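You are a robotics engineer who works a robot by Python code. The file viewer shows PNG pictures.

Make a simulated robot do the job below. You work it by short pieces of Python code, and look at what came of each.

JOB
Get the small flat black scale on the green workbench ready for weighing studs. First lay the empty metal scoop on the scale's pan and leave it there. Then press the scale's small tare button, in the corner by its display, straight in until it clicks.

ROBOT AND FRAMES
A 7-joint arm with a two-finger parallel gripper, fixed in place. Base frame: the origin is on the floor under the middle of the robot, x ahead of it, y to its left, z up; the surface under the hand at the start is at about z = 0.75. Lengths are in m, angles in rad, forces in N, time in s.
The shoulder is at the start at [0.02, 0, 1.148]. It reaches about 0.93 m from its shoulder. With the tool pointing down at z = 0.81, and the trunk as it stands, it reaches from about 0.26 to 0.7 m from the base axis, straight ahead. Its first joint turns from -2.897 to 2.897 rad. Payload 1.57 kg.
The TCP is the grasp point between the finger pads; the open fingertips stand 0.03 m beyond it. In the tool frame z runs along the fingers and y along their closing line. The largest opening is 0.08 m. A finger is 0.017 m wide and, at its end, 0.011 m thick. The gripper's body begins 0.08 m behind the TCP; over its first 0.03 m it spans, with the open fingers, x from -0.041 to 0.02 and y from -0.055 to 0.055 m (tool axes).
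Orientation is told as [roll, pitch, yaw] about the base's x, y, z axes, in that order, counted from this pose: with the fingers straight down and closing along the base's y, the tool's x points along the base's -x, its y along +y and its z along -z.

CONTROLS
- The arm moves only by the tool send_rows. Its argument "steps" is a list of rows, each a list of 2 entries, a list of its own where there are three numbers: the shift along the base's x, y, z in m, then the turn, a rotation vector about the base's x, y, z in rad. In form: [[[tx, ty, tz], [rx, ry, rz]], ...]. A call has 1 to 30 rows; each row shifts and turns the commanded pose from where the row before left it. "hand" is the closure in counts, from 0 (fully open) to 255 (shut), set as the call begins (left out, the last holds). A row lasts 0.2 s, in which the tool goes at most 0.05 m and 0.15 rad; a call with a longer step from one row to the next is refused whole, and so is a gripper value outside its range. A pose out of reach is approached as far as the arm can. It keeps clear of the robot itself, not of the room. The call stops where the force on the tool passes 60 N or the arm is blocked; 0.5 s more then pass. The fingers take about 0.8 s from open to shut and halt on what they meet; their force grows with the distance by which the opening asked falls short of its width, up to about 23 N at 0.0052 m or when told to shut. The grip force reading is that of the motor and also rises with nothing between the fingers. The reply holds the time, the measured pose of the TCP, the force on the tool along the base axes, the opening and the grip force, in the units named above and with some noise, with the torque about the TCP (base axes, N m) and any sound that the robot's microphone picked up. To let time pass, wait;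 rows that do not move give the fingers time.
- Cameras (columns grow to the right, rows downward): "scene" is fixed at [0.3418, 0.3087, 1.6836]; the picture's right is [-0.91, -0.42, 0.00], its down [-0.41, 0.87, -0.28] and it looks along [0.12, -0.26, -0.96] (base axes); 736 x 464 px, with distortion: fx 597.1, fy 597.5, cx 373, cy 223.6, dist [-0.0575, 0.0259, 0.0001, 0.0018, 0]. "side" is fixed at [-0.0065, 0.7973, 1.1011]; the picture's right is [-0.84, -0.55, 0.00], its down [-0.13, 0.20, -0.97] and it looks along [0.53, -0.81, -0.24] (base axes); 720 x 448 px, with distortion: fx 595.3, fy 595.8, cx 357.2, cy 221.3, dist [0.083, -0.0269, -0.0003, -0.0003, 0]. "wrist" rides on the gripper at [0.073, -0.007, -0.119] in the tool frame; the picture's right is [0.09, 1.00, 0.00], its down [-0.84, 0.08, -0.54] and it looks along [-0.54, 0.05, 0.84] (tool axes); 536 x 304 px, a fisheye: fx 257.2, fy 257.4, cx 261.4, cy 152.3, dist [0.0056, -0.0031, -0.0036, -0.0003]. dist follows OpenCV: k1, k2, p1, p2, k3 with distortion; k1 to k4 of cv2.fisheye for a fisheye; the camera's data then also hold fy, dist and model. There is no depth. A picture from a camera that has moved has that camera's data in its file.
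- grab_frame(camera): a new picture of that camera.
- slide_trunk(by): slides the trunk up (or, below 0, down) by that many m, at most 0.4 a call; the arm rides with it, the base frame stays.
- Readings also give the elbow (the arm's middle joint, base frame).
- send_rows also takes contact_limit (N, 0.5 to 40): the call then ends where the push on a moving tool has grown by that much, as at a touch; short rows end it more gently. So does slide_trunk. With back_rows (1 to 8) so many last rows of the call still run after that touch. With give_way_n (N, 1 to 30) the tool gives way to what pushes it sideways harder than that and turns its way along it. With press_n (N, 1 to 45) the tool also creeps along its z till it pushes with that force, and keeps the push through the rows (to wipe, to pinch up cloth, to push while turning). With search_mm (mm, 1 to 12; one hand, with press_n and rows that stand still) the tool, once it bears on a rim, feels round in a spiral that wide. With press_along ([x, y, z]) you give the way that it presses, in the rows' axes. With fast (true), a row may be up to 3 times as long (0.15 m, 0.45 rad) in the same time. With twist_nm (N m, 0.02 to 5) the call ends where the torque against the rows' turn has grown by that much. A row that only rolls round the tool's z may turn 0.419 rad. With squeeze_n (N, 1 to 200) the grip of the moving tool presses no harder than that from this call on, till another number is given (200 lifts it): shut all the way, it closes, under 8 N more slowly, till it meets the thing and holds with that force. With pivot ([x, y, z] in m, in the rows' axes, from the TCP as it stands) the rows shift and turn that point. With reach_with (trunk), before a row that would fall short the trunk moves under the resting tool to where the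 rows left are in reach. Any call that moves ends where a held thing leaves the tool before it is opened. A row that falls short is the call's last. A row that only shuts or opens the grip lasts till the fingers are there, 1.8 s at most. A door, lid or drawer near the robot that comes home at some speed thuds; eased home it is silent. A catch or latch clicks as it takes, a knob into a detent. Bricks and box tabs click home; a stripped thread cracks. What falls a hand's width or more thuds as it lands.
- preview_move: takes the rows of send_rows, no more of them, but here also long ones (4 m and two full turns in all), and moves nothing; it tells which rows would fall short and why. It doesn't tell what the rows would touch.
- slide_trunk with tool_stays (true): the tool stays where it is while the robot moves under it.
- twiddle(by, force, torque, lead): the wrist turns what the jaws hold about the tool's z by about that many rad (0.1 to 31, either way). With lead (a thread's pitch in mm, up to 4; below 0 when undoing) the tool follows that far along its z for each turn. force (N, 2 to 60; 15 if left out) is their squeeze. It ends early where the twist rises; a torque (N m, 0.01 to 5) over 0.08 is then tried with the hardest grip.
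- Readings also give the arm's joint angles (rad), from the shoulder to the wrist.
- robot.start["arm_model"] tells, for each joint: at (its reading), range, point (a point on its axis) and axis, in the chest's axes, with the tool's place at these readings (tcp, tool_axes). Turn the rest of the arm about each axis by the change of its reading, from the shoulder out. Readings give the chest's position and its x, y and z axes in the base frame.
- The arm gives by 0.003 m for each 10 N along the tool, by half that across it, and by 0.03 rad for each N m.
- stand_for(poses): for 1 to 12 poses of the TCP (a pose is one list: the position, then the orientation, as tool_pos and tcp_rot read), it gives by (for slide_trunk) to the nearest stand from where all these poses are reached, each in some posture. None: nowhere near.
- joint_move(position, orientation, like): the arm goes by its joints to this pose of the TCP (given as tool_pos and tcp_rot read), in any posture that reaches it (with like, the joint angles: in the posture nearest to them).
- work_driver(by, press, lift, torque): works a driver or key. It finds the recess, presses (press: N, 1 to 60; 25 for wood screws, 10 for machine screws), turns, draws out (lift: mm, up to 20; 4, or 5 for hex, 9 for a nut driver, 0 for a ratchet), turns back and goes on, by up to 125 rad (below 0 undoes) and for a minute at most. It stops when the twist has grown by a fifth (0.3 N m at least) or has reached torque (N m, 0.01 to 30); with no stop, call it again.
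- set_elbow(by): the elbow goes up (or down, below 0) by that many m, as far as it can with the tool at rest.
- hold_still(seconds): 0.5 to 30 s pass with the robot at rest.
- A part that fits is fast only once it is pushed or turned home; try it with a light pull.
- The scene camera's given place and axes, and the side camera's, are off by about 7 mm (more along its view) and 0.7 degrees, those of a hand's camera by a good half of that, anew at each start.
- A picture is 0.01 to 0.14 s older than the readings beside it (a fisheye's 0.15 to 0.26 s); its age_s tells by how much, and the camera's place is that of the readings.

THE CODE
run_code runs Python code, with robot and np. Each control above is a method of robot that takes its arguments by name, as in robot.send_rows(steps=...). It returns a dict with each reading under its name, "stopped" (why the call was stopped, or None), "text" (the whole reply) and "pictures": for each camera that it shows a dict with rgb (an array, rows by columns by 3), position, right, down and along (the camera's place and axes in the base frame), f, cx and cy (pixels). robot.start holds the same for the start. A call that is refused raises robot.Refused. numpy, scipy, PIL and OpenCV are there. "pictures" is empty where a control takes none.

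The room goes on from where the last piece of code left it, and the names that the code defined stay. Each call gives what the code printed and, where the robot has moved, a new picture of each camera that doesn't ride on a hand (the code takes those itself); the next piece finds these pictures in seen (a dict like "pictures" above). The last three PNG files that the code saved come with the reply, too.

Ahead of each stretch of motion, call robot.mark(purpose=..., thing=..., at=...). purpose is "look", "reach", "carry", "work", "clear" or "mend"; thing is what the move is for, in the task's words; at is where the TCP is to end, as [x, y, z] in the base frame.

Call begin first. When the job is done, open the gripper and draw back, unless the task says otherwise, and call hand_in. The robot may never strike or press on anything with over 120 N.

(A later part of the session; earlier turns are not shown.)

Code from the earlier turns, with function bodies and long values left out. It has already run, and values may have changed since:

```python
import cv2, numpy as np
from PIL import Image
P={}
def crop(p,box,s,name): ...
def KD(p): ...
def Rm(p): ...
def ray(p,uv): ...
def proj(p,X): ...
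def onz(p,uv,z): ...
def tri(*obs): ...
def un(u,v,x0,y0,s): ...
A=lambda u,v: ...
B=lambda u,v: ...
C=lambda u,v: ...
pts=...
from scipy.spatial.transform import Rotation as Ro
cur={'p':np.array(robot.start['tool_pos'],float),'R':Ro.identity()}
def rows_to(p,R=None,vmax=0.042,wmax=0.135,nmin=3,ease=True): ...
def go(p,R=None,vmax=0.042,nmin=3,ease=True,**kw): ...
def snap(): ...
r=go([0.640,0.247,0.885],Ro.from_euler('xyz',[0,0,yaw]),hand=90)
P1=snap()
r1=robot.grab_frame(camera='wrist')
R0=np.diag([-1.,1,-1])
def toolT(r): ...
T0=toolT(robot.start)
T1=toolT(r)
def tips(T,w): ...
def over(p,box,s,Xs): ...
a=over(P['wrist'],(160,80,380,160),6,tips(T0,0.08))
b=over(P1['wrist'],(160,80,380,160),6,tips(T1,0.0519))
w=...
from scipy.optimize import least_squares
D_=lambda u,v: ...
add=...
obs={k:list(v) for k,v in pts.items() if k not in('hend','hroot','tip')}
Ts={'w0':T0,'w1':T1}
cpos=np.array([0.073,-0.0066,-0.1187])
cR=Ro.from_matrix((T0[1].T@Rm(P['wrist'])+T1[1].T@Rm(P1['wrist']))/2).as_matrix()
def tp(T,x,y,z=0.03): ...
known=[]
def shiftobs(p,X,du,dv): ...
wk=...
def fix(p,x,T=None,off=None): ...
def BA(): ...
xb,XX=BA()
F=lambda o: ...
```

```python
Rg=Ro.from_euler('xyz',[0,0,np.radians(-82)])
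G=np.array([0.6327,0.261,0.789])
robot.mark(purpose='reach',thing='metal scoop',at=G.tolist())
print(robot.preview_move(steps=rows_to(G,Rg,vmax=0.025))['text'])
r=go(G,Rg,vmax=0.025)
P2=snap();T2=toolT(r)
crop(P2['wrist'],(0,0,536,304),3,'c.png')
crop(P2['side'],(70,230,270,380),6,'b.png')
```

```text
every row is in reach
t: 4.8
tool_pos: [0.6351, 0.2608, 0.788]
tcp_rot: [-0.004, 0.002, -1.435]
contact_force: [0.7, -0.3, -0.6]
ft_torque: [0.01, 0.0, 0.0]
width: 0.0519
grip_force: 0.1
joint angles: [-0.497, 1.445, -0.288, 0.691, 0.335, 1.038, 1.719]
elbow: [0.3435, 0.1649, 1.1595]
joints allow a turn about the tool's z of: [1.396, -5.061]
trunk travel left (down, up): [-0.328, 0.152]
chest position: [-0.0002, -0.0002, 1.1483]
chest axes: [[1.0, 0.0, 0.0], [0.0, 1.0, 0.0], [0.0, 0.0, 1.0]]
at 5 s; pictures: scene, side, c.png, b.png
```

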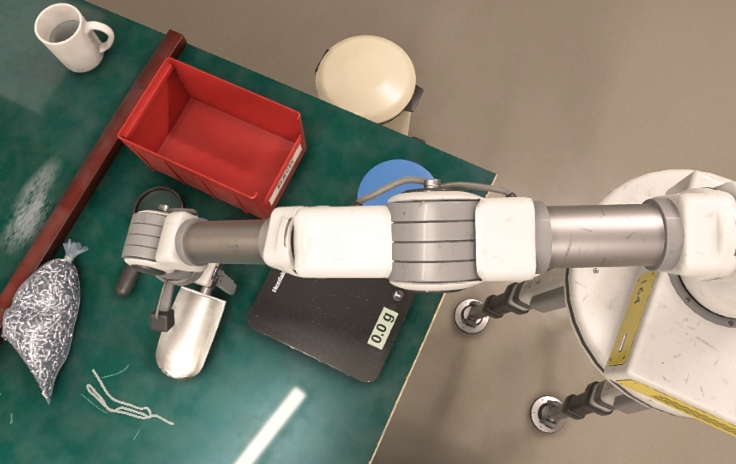

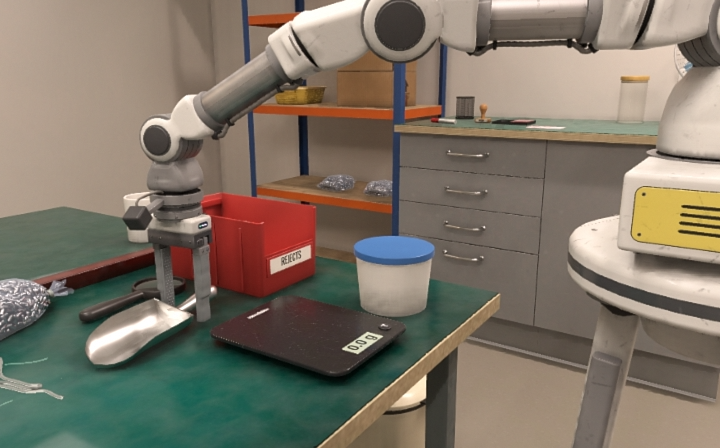

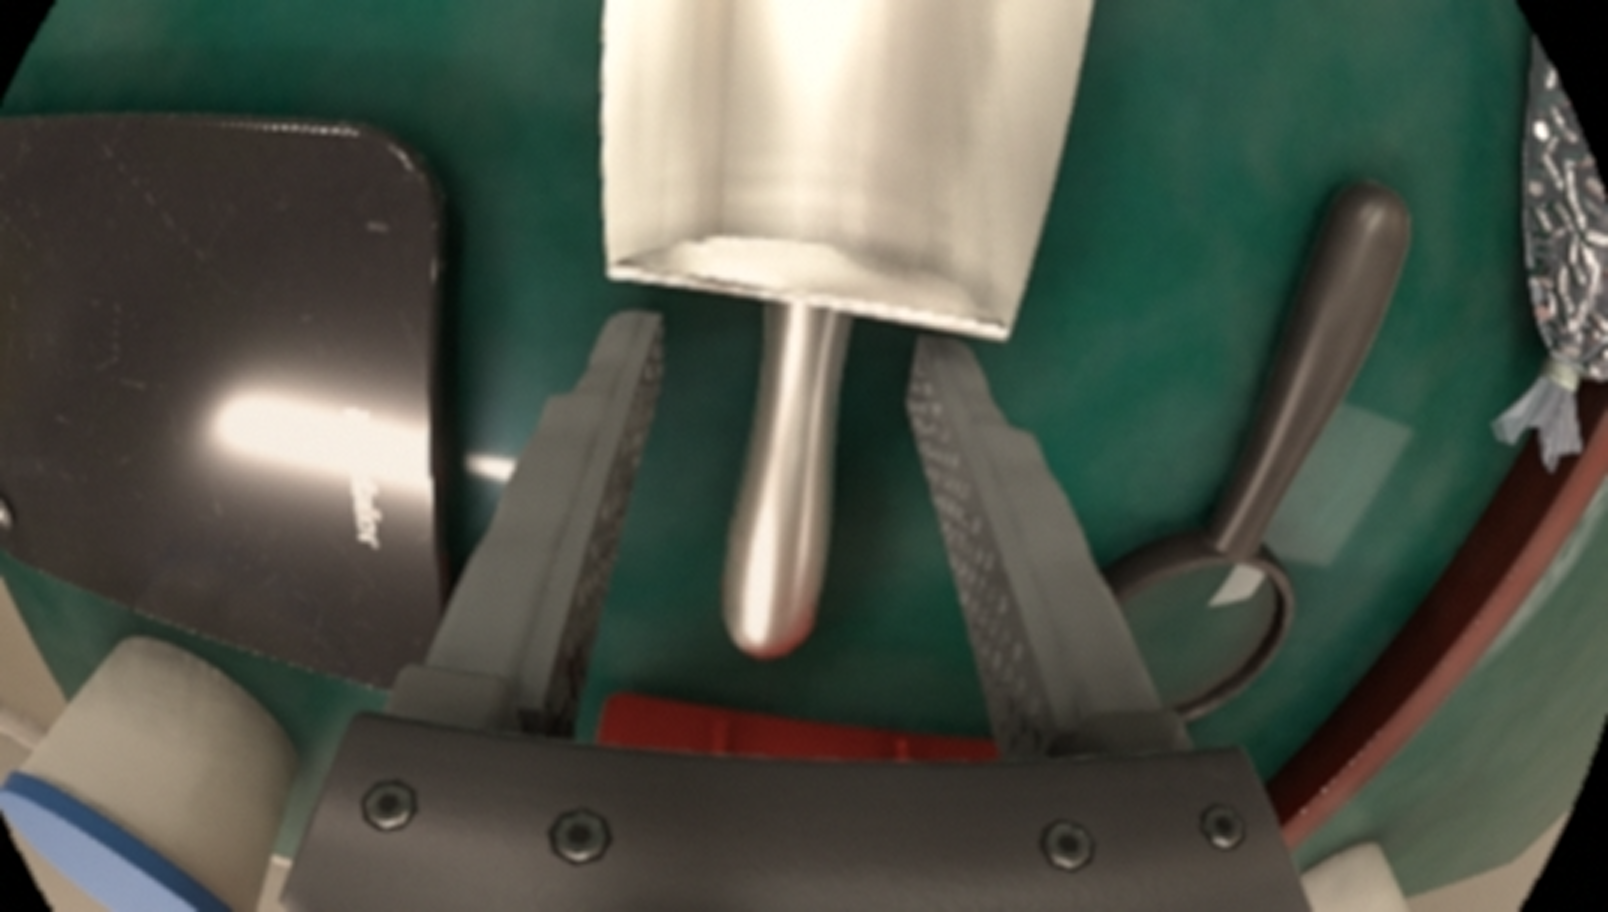

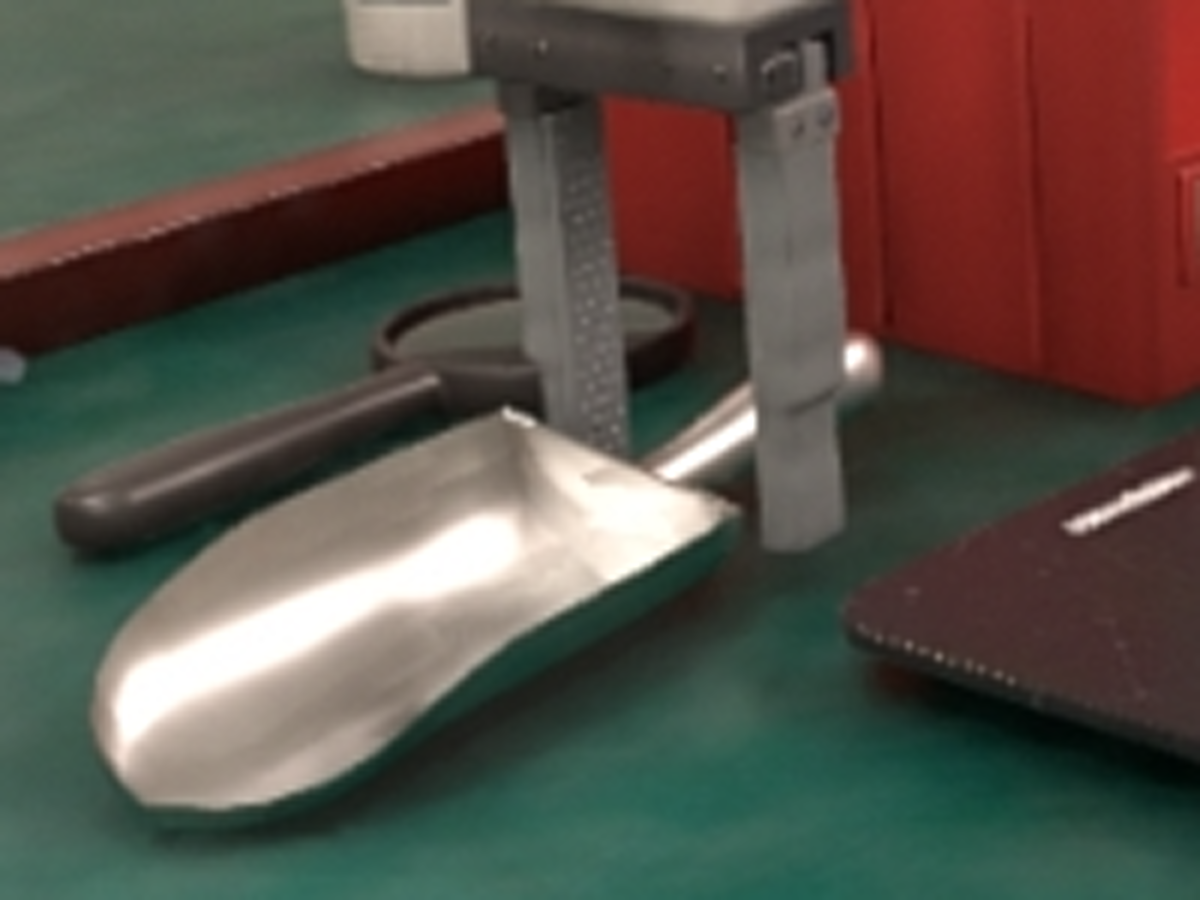

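```python
G=G+[0.002,0,0]
robot.mark(purpose='reach',thing='metal scoop',at=G.tolist())
Z=[[0,0,0],[0,0,0]]
r=robot.send_rows(steps=[[[0.002,0,0],[0,0,0]],Z,Z,Z],hand=255);cur['p']=G.copy()
print(r['text']);rg=r
P3=snap();T3=toolT(r)
crop(P3['wrist'],(0,0,536,304),3,'c.png')
crop(P3['side'],(70,230,270,380),6,'b.png')
```

```text
t: 5.7
tool_pos: [0.635, 0.2601, 0.7894]
tcp_rot: [-0.004, 0.002, -1.437]
contact_force: [1.0, 0.4, 0.2]
mean force: [0.42, 0.48, -0.02]
ft_torque: [-0.03, 0.0, -0.01]
width: 0.0164
grip_force: 22.5
joint angles: [-0.494, 1.45, -0.288, 0.679, 0.335, 1.045, 1.721]
elbow: [0.3432, 0.1636, 1.1576]
joints allow a turn about the tool's z of: [1.396, -5.061]
trunk travel left (down, up): [-0.328, 0.152]
chest position: [-0.0002, -0.0002, 1.1483]
chest axes: [[1.0, 0.0, 0.0], [0.0, 1.0, 0.0], [0.0, 0.0, 1.0]]
at 6 s; pictures: scene, side, c.png, b.png
```

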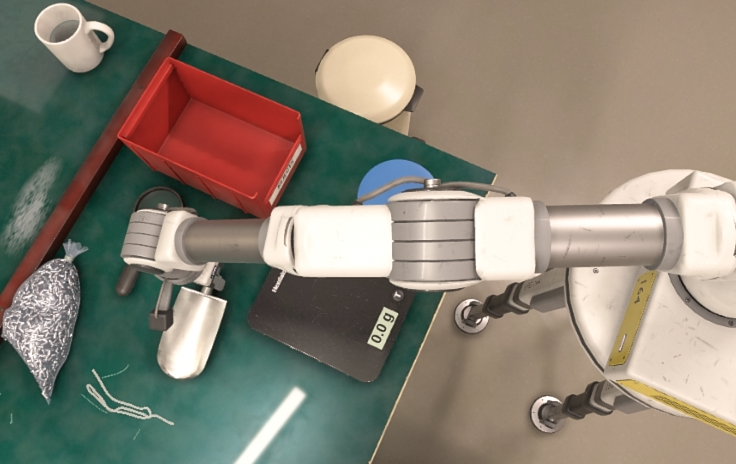

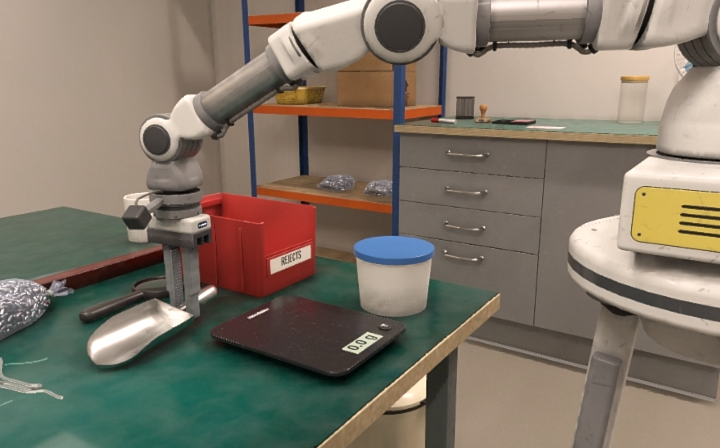

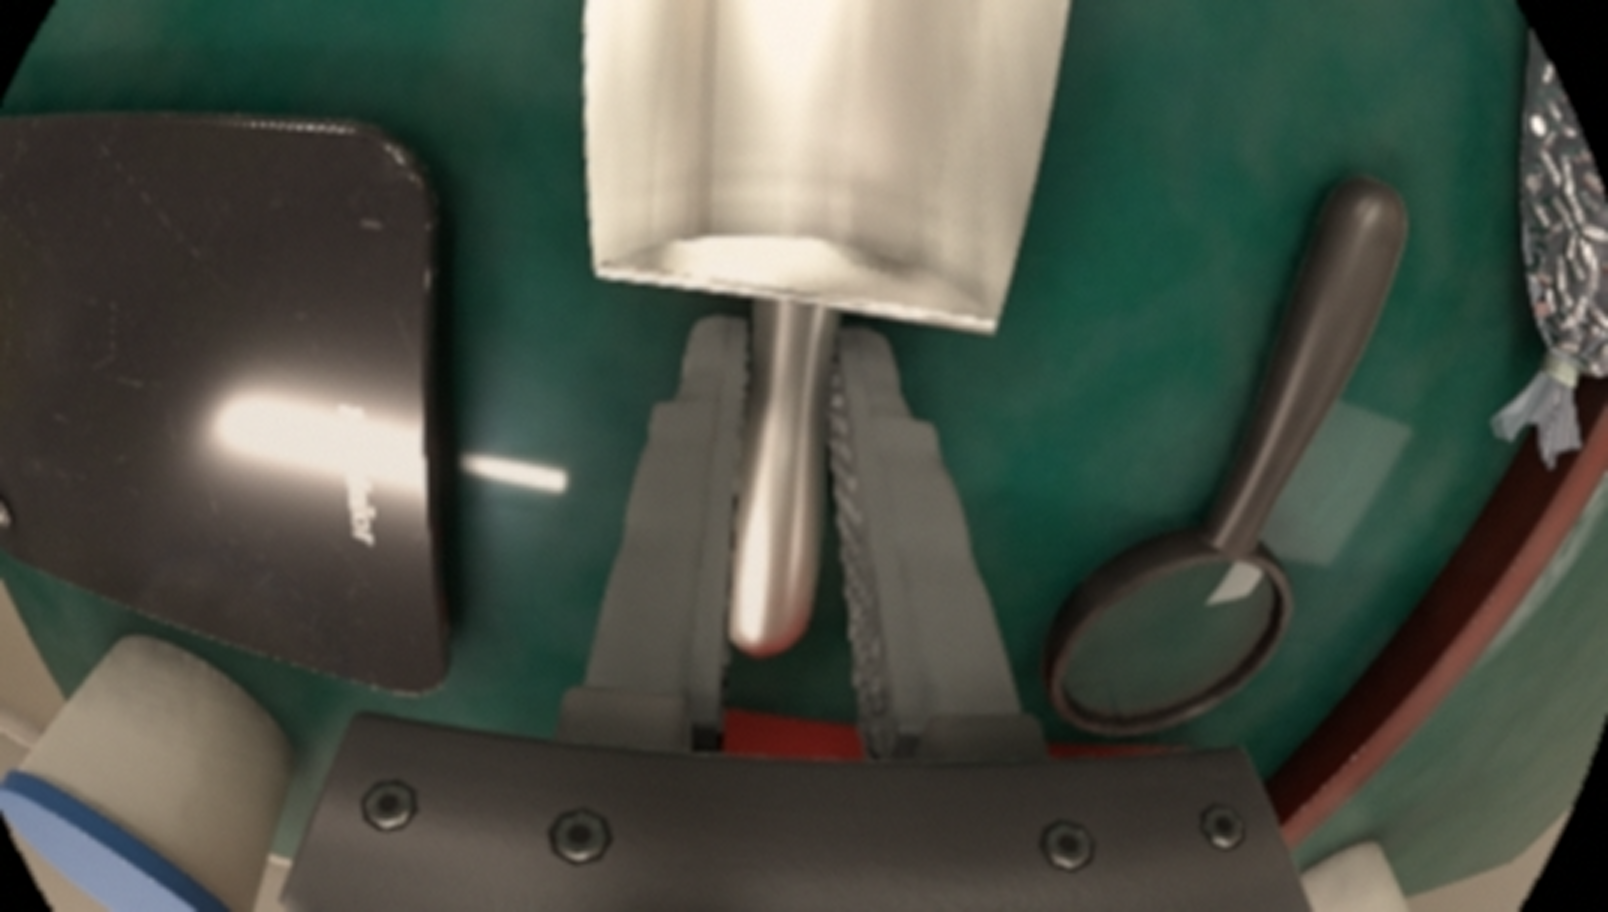

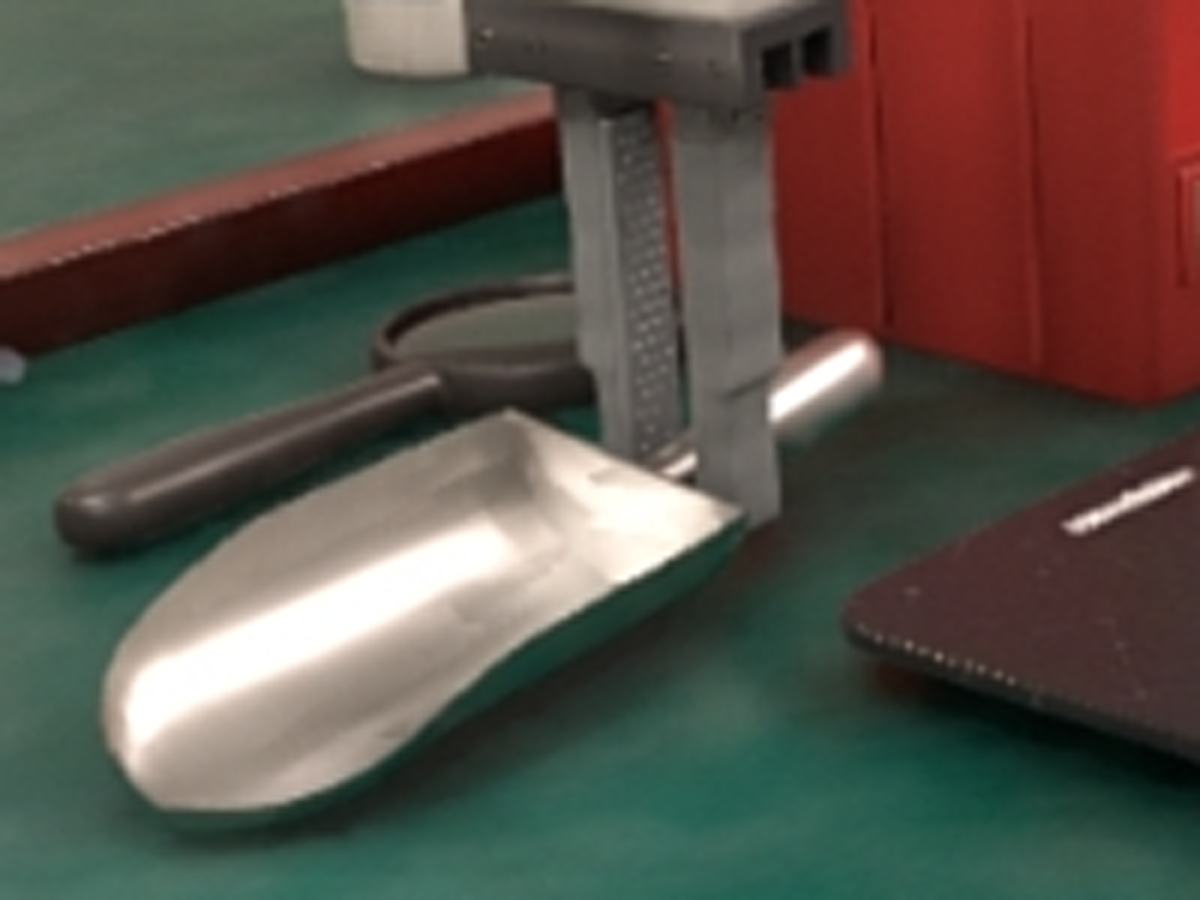

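```python
print('tub',tri(F((P['scene'],(399,199))),F((P['side'],(394,247)))))
def curve(ctrl,n,R=None,**kw):
    Cc=np.array([cur['p']]+[np.array(c,float) for c in ctrl]);m=len(Cc)-1
    from math import comb
    t=np.linspace(0,1,400);Q=sum(comb(m,i)*((1-t)**(m-i)*t**i)[:,None]*Cc[i] for i in range(m+1))
    s=np.r_[0,np.cumsum(np.linalg.norm(np.diff(Q,axis=0),axis=1))]
    k=np.arange(n)+.5;v=np.minimum(1,np.minimum(k,n-k)/3.0);u=np.r_[0,np.cumsum(v)]/v.sum()
    W=np.stack([np.interp(u*s[-1],s,Q[:,j]) for j in range(3)],1)
    w=np.zeros(3) if R is None else (R*cur['R'].inv()).as_rotvec()
    rows=[[d.tolist(),(w*a).tolist()] for d,a in zip(np.diff(W,axis=0),np.diff(u))]
    pv=robot.preview_move(steps=rows)['text'];print(pv)
    assert 'every row is in reach' in pv
    r=robot.send_rows(steps=rows,**kw)
    cur['p']=Cc[-1] if r['stopped'] is None else np.array(r['tool_pos'],float)
    if R is not None: cur['R']=R
    print(r['text']);return r
PL=np.array([0.476,0.152,0.808])
robot.mark(purpose='carry',thing='metal scoop',at=PL.tolist())
r=curve([G+[0,0,0.08],[0.57,0.255,0.875],[PL[0],PL[1],0.875],[PL[0],PL[1],0.828]],13)
P4=snap();T4=toolT(r)
crop(P4['wrist'],(0,0,536,304),3,'c.png')
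crop(P4['side'],(190,220,450,390),5,'b.png')
```

```text
tub (array([0.417 , 0.0398, 0.8422]), [0.0, 0.0])
every row is in reach
t: 8.8
tool_pos: [0.4764, 0.1539, 0.8281]
tcp_rot: [-0.001, 0.0, -1.434]
contact_force: [0.4, 0.2, -0.6]
ft_torque: [-0.03, 0.01, 0.01]
width: 0.0164
grip_force: 23.0
joint angles: [-0.49, 0.916, -0.215, 1.792, 0.379, 0.473, 1.452]
elbow: [0.2943, 0.139, 1.3425]
joints allow a turn about the tool's z of: [2.094, -5.585]
trunk travel left (down, up): [-0.328, 0.152]
chest position: [-0.0002, -0.0002, 1.1483]
chest axes: [[1.0, 0.0, 0.0], [0.0, 1.0, 0.0], [0.0, 0.0, 1.0]]
at 9 s; pictures: scene, side, c.png, b.png
```

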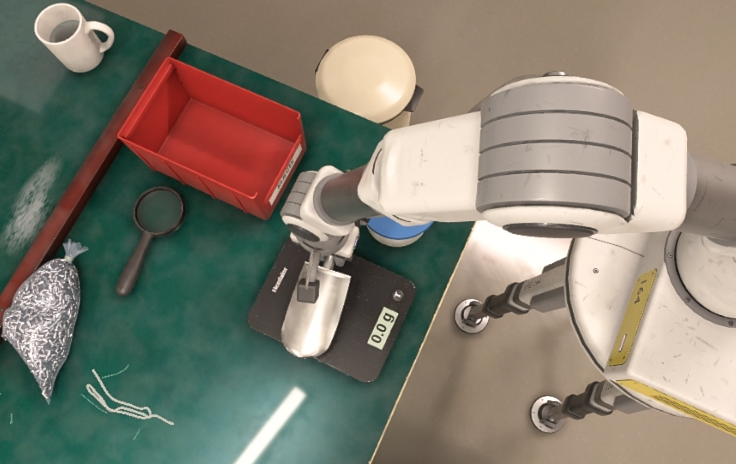

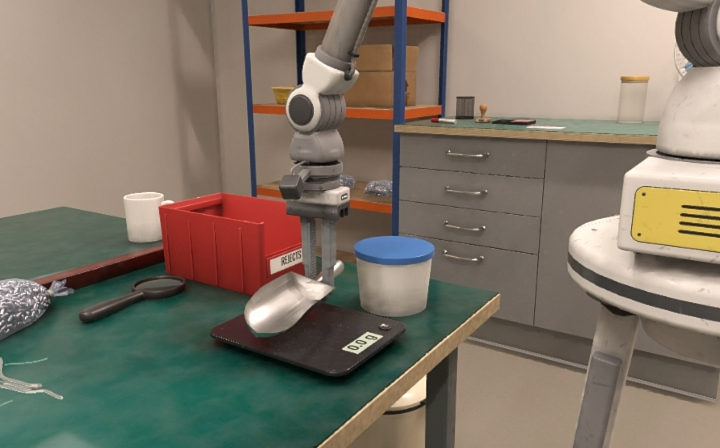

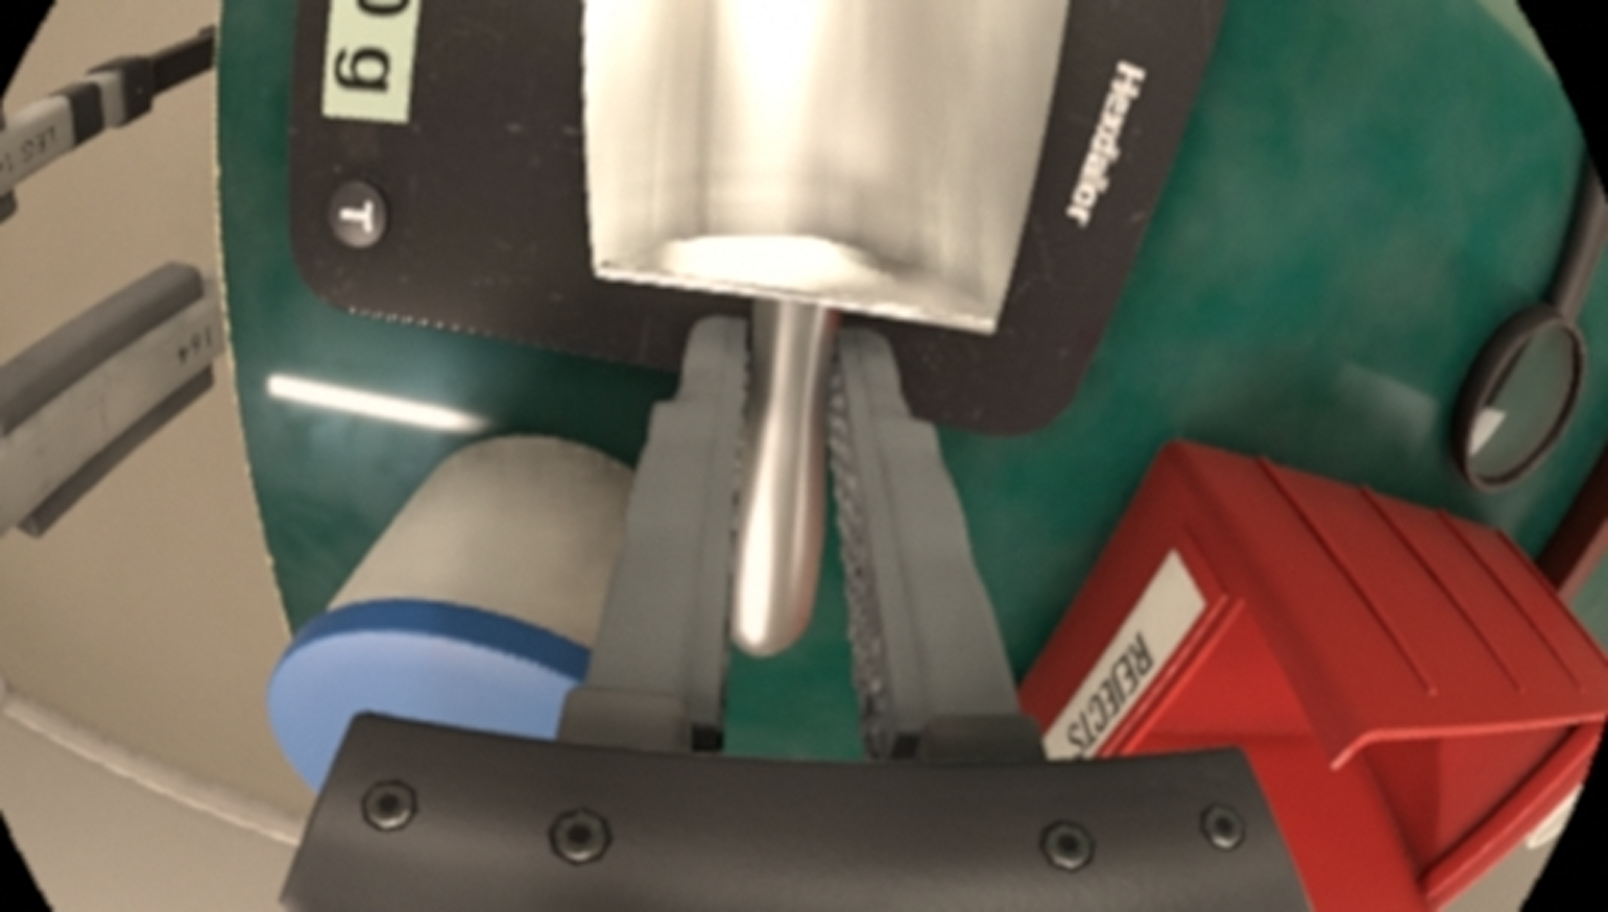

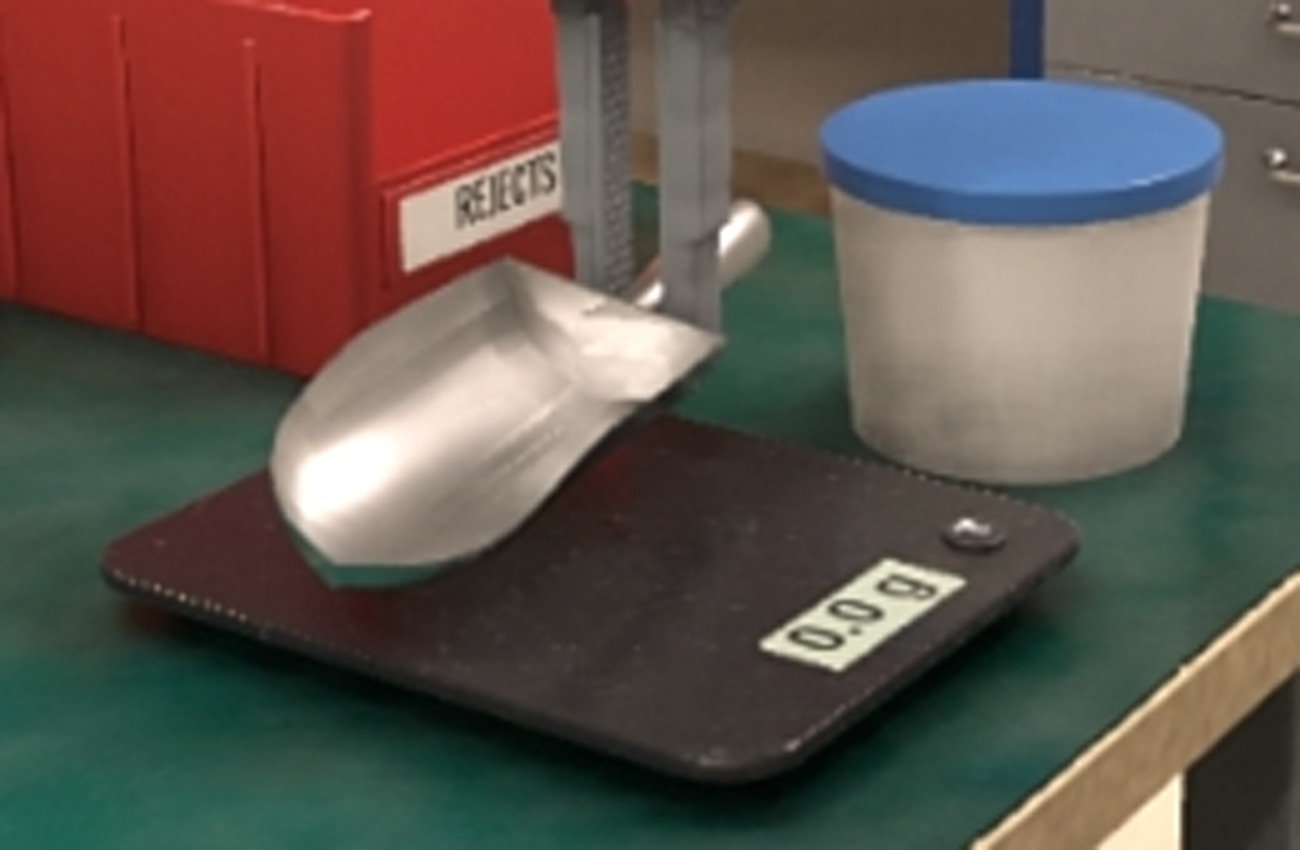

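```python
P4['wrist']['n']='w4';Ts['w4']=T4
E_=lambda u,v:(P4['wrist'],un(u,v,0,0,3))
for k,v in {'button':E_(355,215),'disp1':E_(408,123),'disp2':E_(323,116),'logo':E_(1106,143),'bincorner':E_(1172,438)}.items(): obs[k].append(v)
P2['wrist']['n']='w2';Ts['w2']=T2
H_=lambda u,v:(P2['wrist'],un(u,v,0,0,3))
for k,v in {'backfar':H_(1008,338),'backnear':H_(609,275),'scratch':H_(377,226),'bincorner':H_(609,693)}.items(): obs[k].append(v)
xb,XX=BA()
robot.mark(purpose='carry',thing='metal scoop',at=PL.tolist())
rows=[[[0,0,-d],[0,0,0]] for d in (0.005,0.005,0.004,0.003,0.002,0.0015,0.0015)]
r=robot.send_rows(steps=rows,contact_limit=2.5);print(r['text'],r['stopped'])
cur['p']=np.array([PL[0],PL[1],r['tool_pos'][2] if r['stopped'] else 0.806])
P5=snap()
crop(P5['wrist'],(0,0,536,304),3,'c.png')
crop(P5['side'],(190,220,450,390),5,'b.png')
```

```text
cost 17.070721570283922 167 max 2.267235228378392
[-0.0054  0.0008 -0.0048  0.0063  0.0047 -0.0021 -0.0045  0.0029 -0.002
 -0.0023 -0.0004  0.0003 -0.0021 -0.0011  0.0016 -0.0036 -0.0061  0.0018
  0.0006 -0.      0.0006  0.0003  0.0015 -0.0001  0.0004  0.0007 -0.0005
  0.0001 -0.0007 -0.0003 -0.0013 -0.0006 -0.0007 -0.0007 -0.0003  0.0005
 -0.0003 -0.0011  0.0002  0.0002  0.0001  0.0005  0.0007]
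button [0.3633 0.1589 0.7715]
disp1 [0.3755 0.1831 0.7683]
disp2 [0.3513 0.1831 0.7693]
disp3 [0.3516 0.2437 0.7686]
disp4 [0.3758 0.2433 0.7678]
logo [0.5393 0.2139 0.7679]
backfar [0.6653 0.2884 0.7894]
backnear [0.5966 0.2786 0.7753]
tablecorner [ 0.2974 -0.0971  0.7479]
bincorner [0.6061 0.1347 0.7522]
scratch [0.5455 0.2778 0.7672]
t: 10.9
tool_pos: [0.478, 0.1523, 0.8084]
tcp_rot: [-0.001, 0.002, -1.434]
contact_force: [0.1, -0.3, 0.5]
ft_torque: [-0.01, 0.0, -0.01]
width: 0.0164
grip_force: 22.5
joint angles: [-0.475, 0.962, -0.199, 1.775, 0.389, 0.443, 1.44]
elbow: [0.3028, 0.138, 1.3279]
joints allow a turn about the tool's z of: [2.094, -5.585]
trunk travel left (down, up): [-0.328, 0.152]
chest position: [-0.0002, -0.0002, 1.1482]
chest axes: [[1.0, 0.0, 0.0], [0.0, 1.0, 0.0], [0.0, 0.0, 1.0]]
stopped in row 7: the force on the tool changed by as much as was asked; the commanded pose now lies on the row's line, as far along as the tool got stopped in row 7: the force on the tool changed by as much as was asked; the commanded pose now lies on the row's line, as far along as the tool got
at 11 s; pictures: scene, side, c.png, b.png
```

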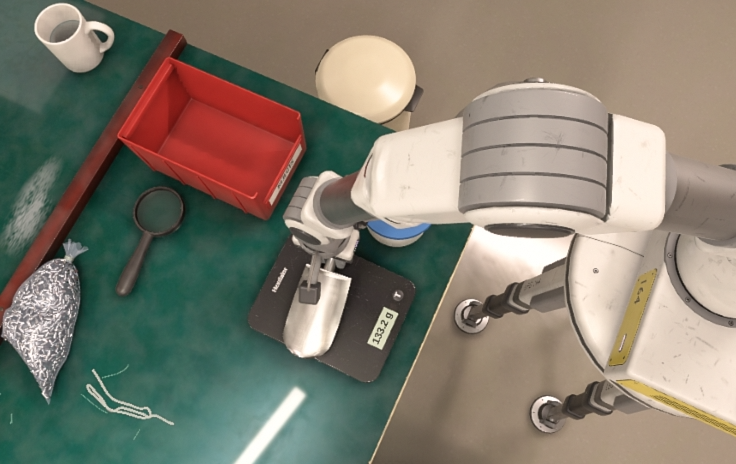

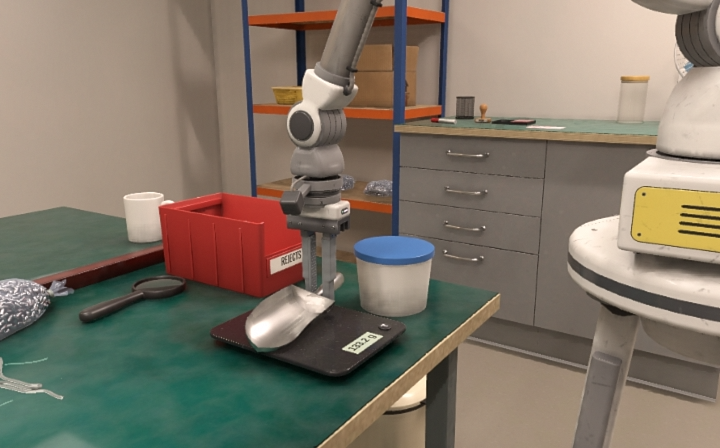

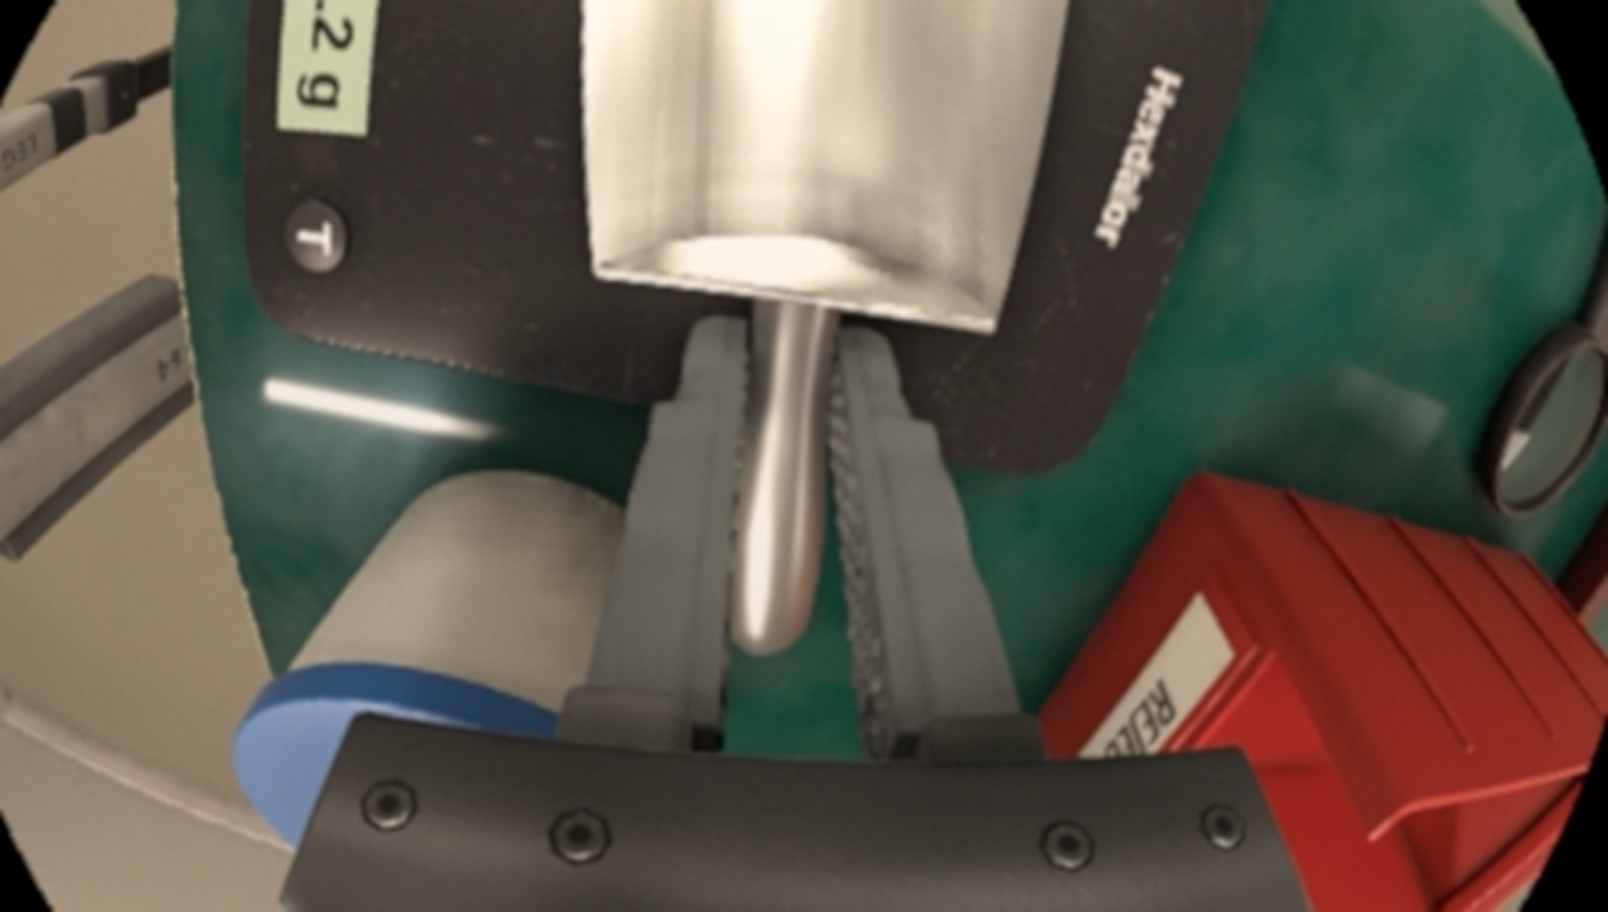

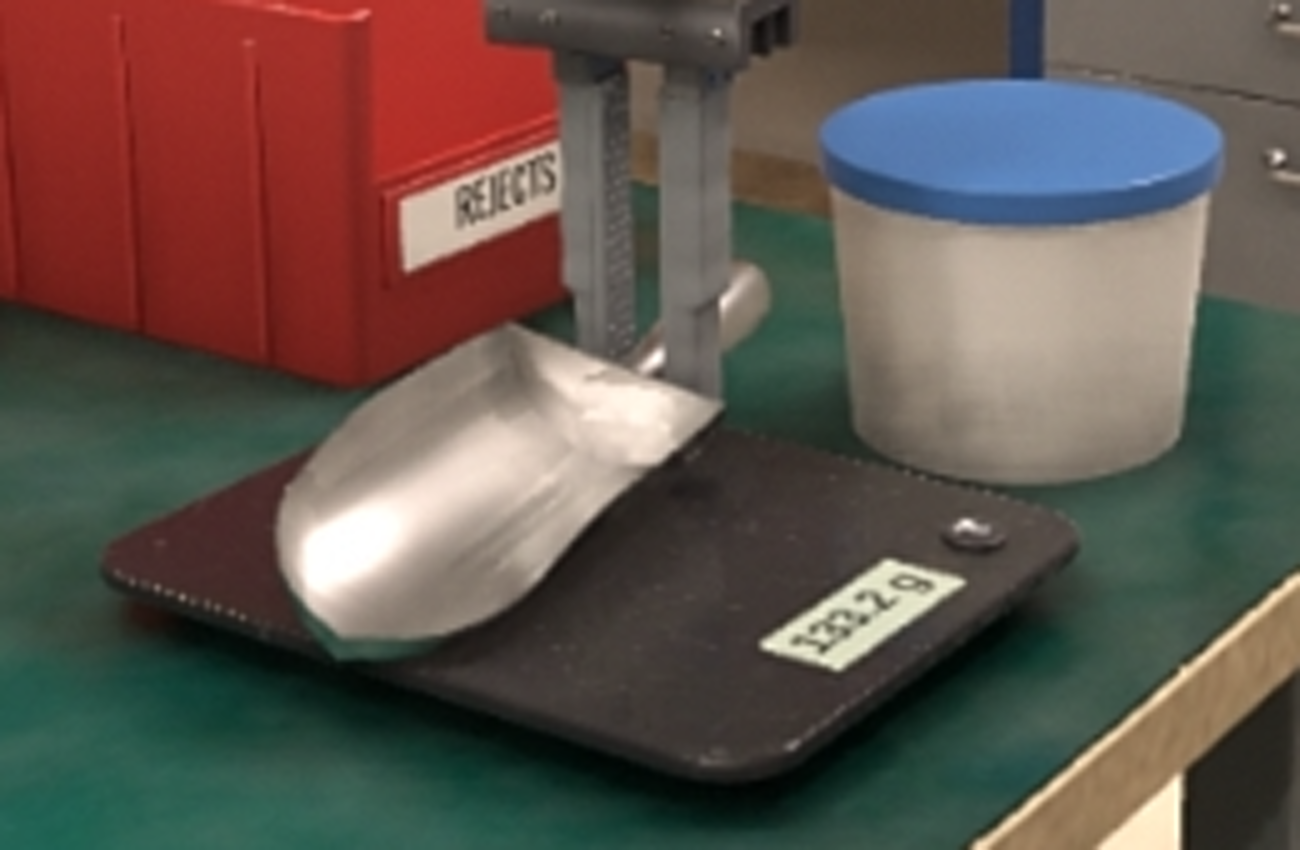

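```python
up=np.array([PL[0]-0.003,PL[1],0.858])
robot.mark(purpose='clear',thing='metal scoop',at=up.tolist())
r=robot.send_rows(steps=[Z],hand=110);print(r['width'],r['stopped'])
r=go(up,vmax=0.025)
Bt=XX['button'].copy()
robot.mark(purpose='reach',thing='tare button',at=[float(Bt[0]),float(Bt[1]),0.813])
r=curve([[0.42,0.156,0.866],[Bt[0],Bt[1],0.86],[Bt[0],Bt[1],0.813]],9,hand=255)
P6=snap();T6=toolT(r)
crop(P6['wrist'],(0,0,536,304),3,'c.png')
crop(P6['side'],(190,220,450,390),5,'b.png')
```

```text
0.0455 None
t: 12.8
tool_pos: [0.474, 0.1525, 0.857]
tcp_rot: [-0.001, 0.002, -1.434]
contact_force: [1.3, -1.3, 0.1]
ft_torque: [-0.01, 0.0, 0.02]
width: 0.0455
grip_force: 0.1
joint angles: [-0.506, 0.846, -0.239, 1.822, 0.37, 0.515, 1.457]
elbow: [0.2793, 0.1347, 1.3634]
joints allow a turn about the tool's z of: [2.094, -5.585]
trunk travel left (down, up): [-0.328, 0.152]
chest position: [-0.0003, -0.0002, 1.1482]
chest axes: [[1.0, 0.0, 0.0001], [0.0, 1.0, 0.0], [-0.0001, 0.0, 1.0]]
every row is in reach
t: 15.0
tool_pos: [0.3627, 0.1597, 0.8118]
tcp_rot: [-0.001, 0.0, -1.434]
contact_force: [-0.1, -0.6, 0.6]
ft_torque: [0.02, -0.01, -0.02]
width: 0.0002
grip_force: 17.3
joint angles: [-0.532, 0.833, -0.112, 2.143, 0.461, 0.187, 1.44]
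elbow: [0.2706, 0.1459, 1.3648]
joints allow a turn about the tool's z of: [2.269, -5.934]
trunk travel left (down, up): [-0.328, 0.152]
chest position: [-0.0002, -0.0002, 1.1483]
chest axes: [[1.0, 0.0, 0.0], [0.0, 1.0, 0.0], [0.0, 0.0, 1.0]]
at 15 s; pictures: scene, side, c.png, b.png
```

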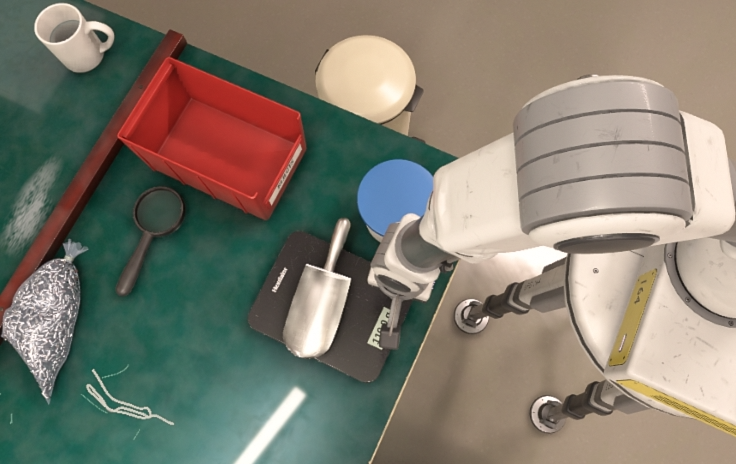

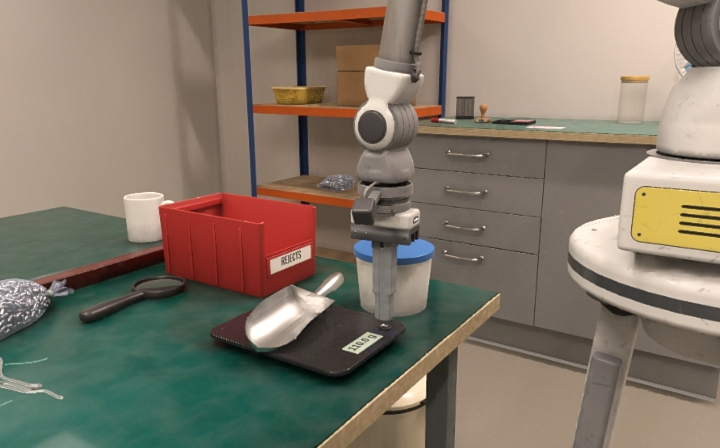

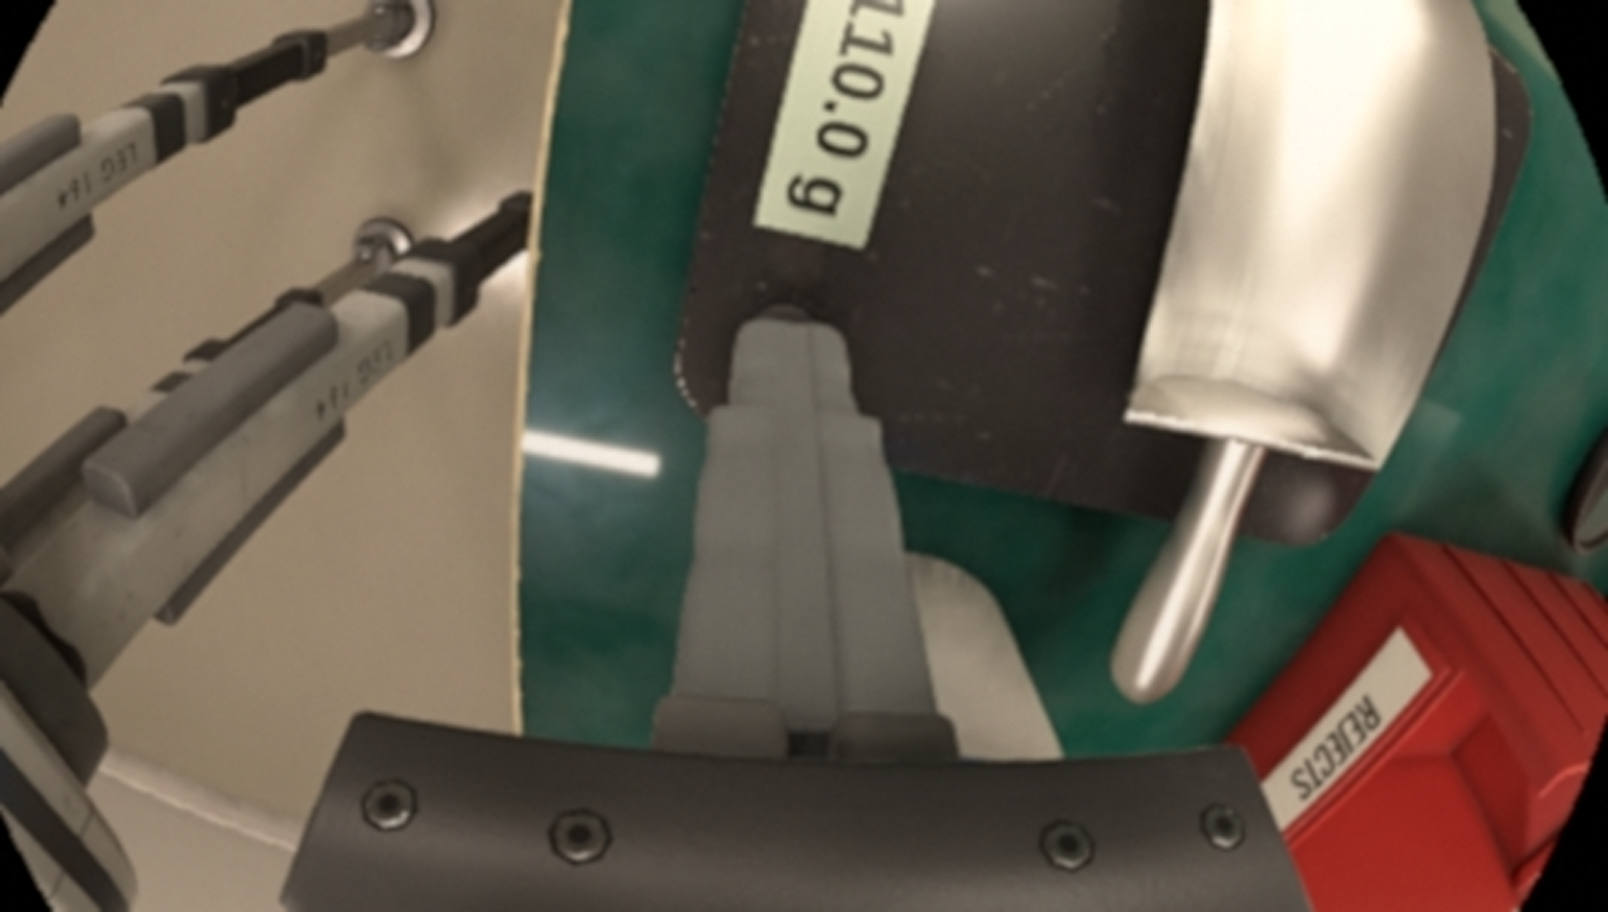

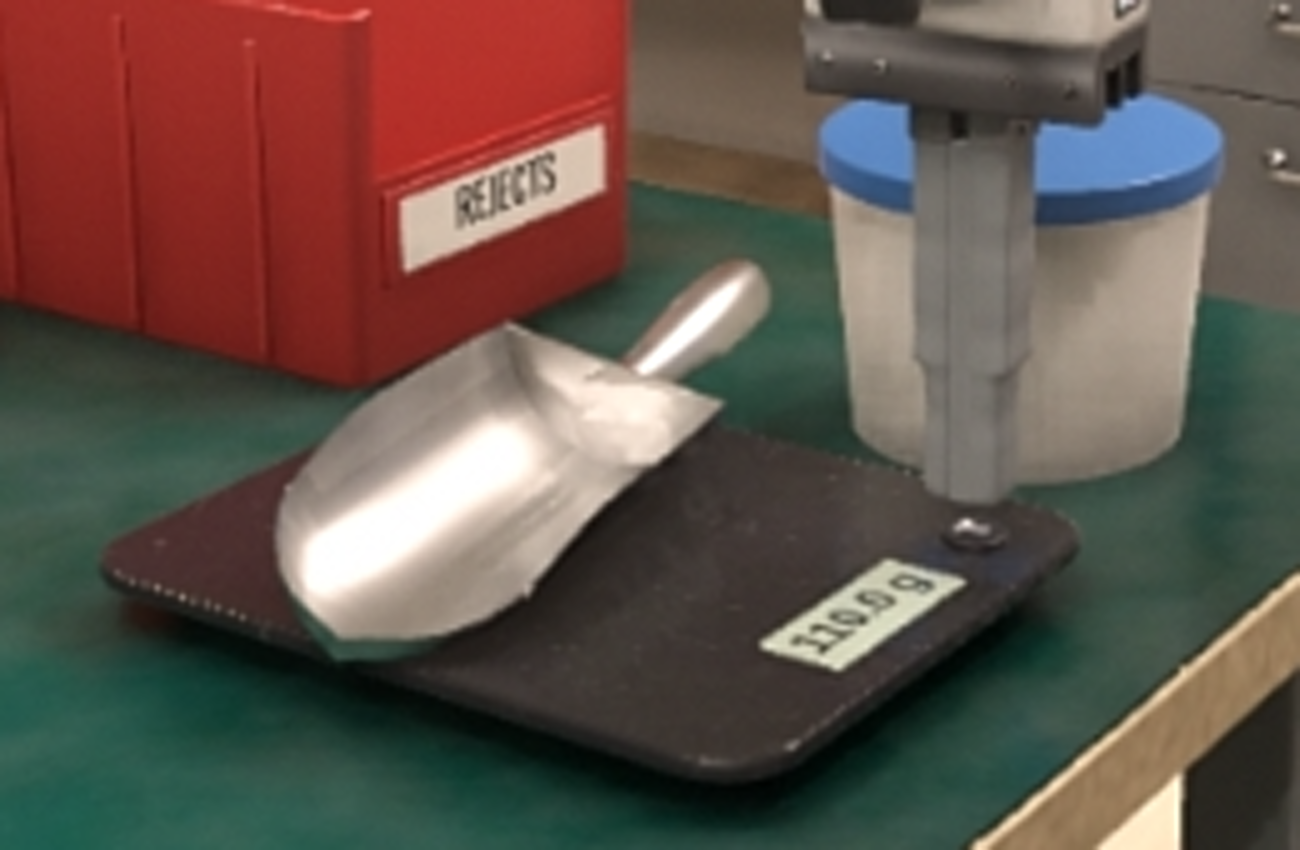

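```python
P6['wrist']['n']='w6';w6=fix(P6['wrist'],xb,T=T6)
e=(onz(w6,un(865,249,0,0,3),0.7687)-XX['disp1']+onz(w6,un(754,226,0,0,3),0.7687)-XX['disp2'])/2
print('offset',e, 'button-tcp',Bt+e-T6[0])
assert np.linalg.norm((Bt+e-T6[0])[:2])<0.003
robot.mark(purpose='work',thing='tare button',at=[float(Bt[0]),float(Bt[1]),0.799])
rows=[[[0,0,-d],[0,0,0]] for d in (0.003,0.003,0.003,0.002,0.001,0.001,0.001,0.001,0.001,0.001)]
r=robot.send_rows(steps=rows,contact_limit=6);print(r['text'])
clicked='click' in r['text'].lower()
if not clicked and r['contact_force'][2]<9:
    r=robot.send_rows(steps=[[[0,0,-0.0008],[0,0,0]]]*4,contact_limit=4);print(r['text'])
    clicked='click' in r['text'].lower()
print('clicked',clicked)
cur['p']=np.array([Bt[0],Bt[1],r['tool_pos'][2]])
robot.mark(purpose='clear',thing='tare button',at=[float(Bt[0]),float(Bt[1]),0.825])
r=go([Bt[0],Bt[1],0.825])
P7=snap()
crop(P7['wrist'],(0,0,536,304),3,'c.png')
crop(P7['side'],(190,220,450,390),5,'b.png')
```

```text
offset [-0.00128643 -0.00019006 -0.00010795] button-tcp [-0.00065605 -0.00099861 -0.04041073]
t: 17.6
tool_pos: [0.3635, 0.1593, 0.7988]
tcp_rot: [-0.001, 0.0, -1.434]
contact_force: [0.3, 0.4, 2.6]
ft_torque: [0.0, 0.02, 0.01]
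width: 0.0002
grip_force: 17.5
joint angles: [-0.517, 0.867, -0.093, 2.133, 0.466, 0.161, 1.431]
elbow: [0.2807, 0.1424, 1.3515]
joints allow a turn about the tool's z of: [2.269, -6.109]
trunk travel left (down, up): [-0.328, 0.152]
chest position: [-0.0003, -0.0002, 1.1482]
chest axes: [[1.0, 0.0, 0.0001], [0.0, 1.0, 0.0], [-0.0001, 0.0, 1.0]]
heard: click
stopped in row 10: the force on the tool changed by as much as was asked; the commanded pose now lies on the row's line, as far along as the tool got
clicked True
t: 18.6
tool_pos: [0.3654, 0.158, 0.8256]
tcp_rot: [-0.001, 0.002, -1.434]
contact_force: [-0.2, -0.1, -0.2]
ft_torque: [0.04, -0.03, -0.01]
width: 0.0002
grip_force: 17.5
joint angles: [-0.546, 0.796, -0.129, 2.157, 0.459, 0.213, 1.44]
elbow: [0.2613, 0.1441, 1.3762]
joints allow a turn about the tool's z of: [2.269, -5.934]
trunk travel left (down, up): [-0.328, 0.152]
chest position: [-0.0003, -0.0003, 1.1482]
chest axes: [[1.0, 0.0, 0.0001], [0.0, 1.0, 0.0001], [-0.0001, -0.0001, 1.0]]
at 19 s; pictures: scene, side, c.png, b.png
```

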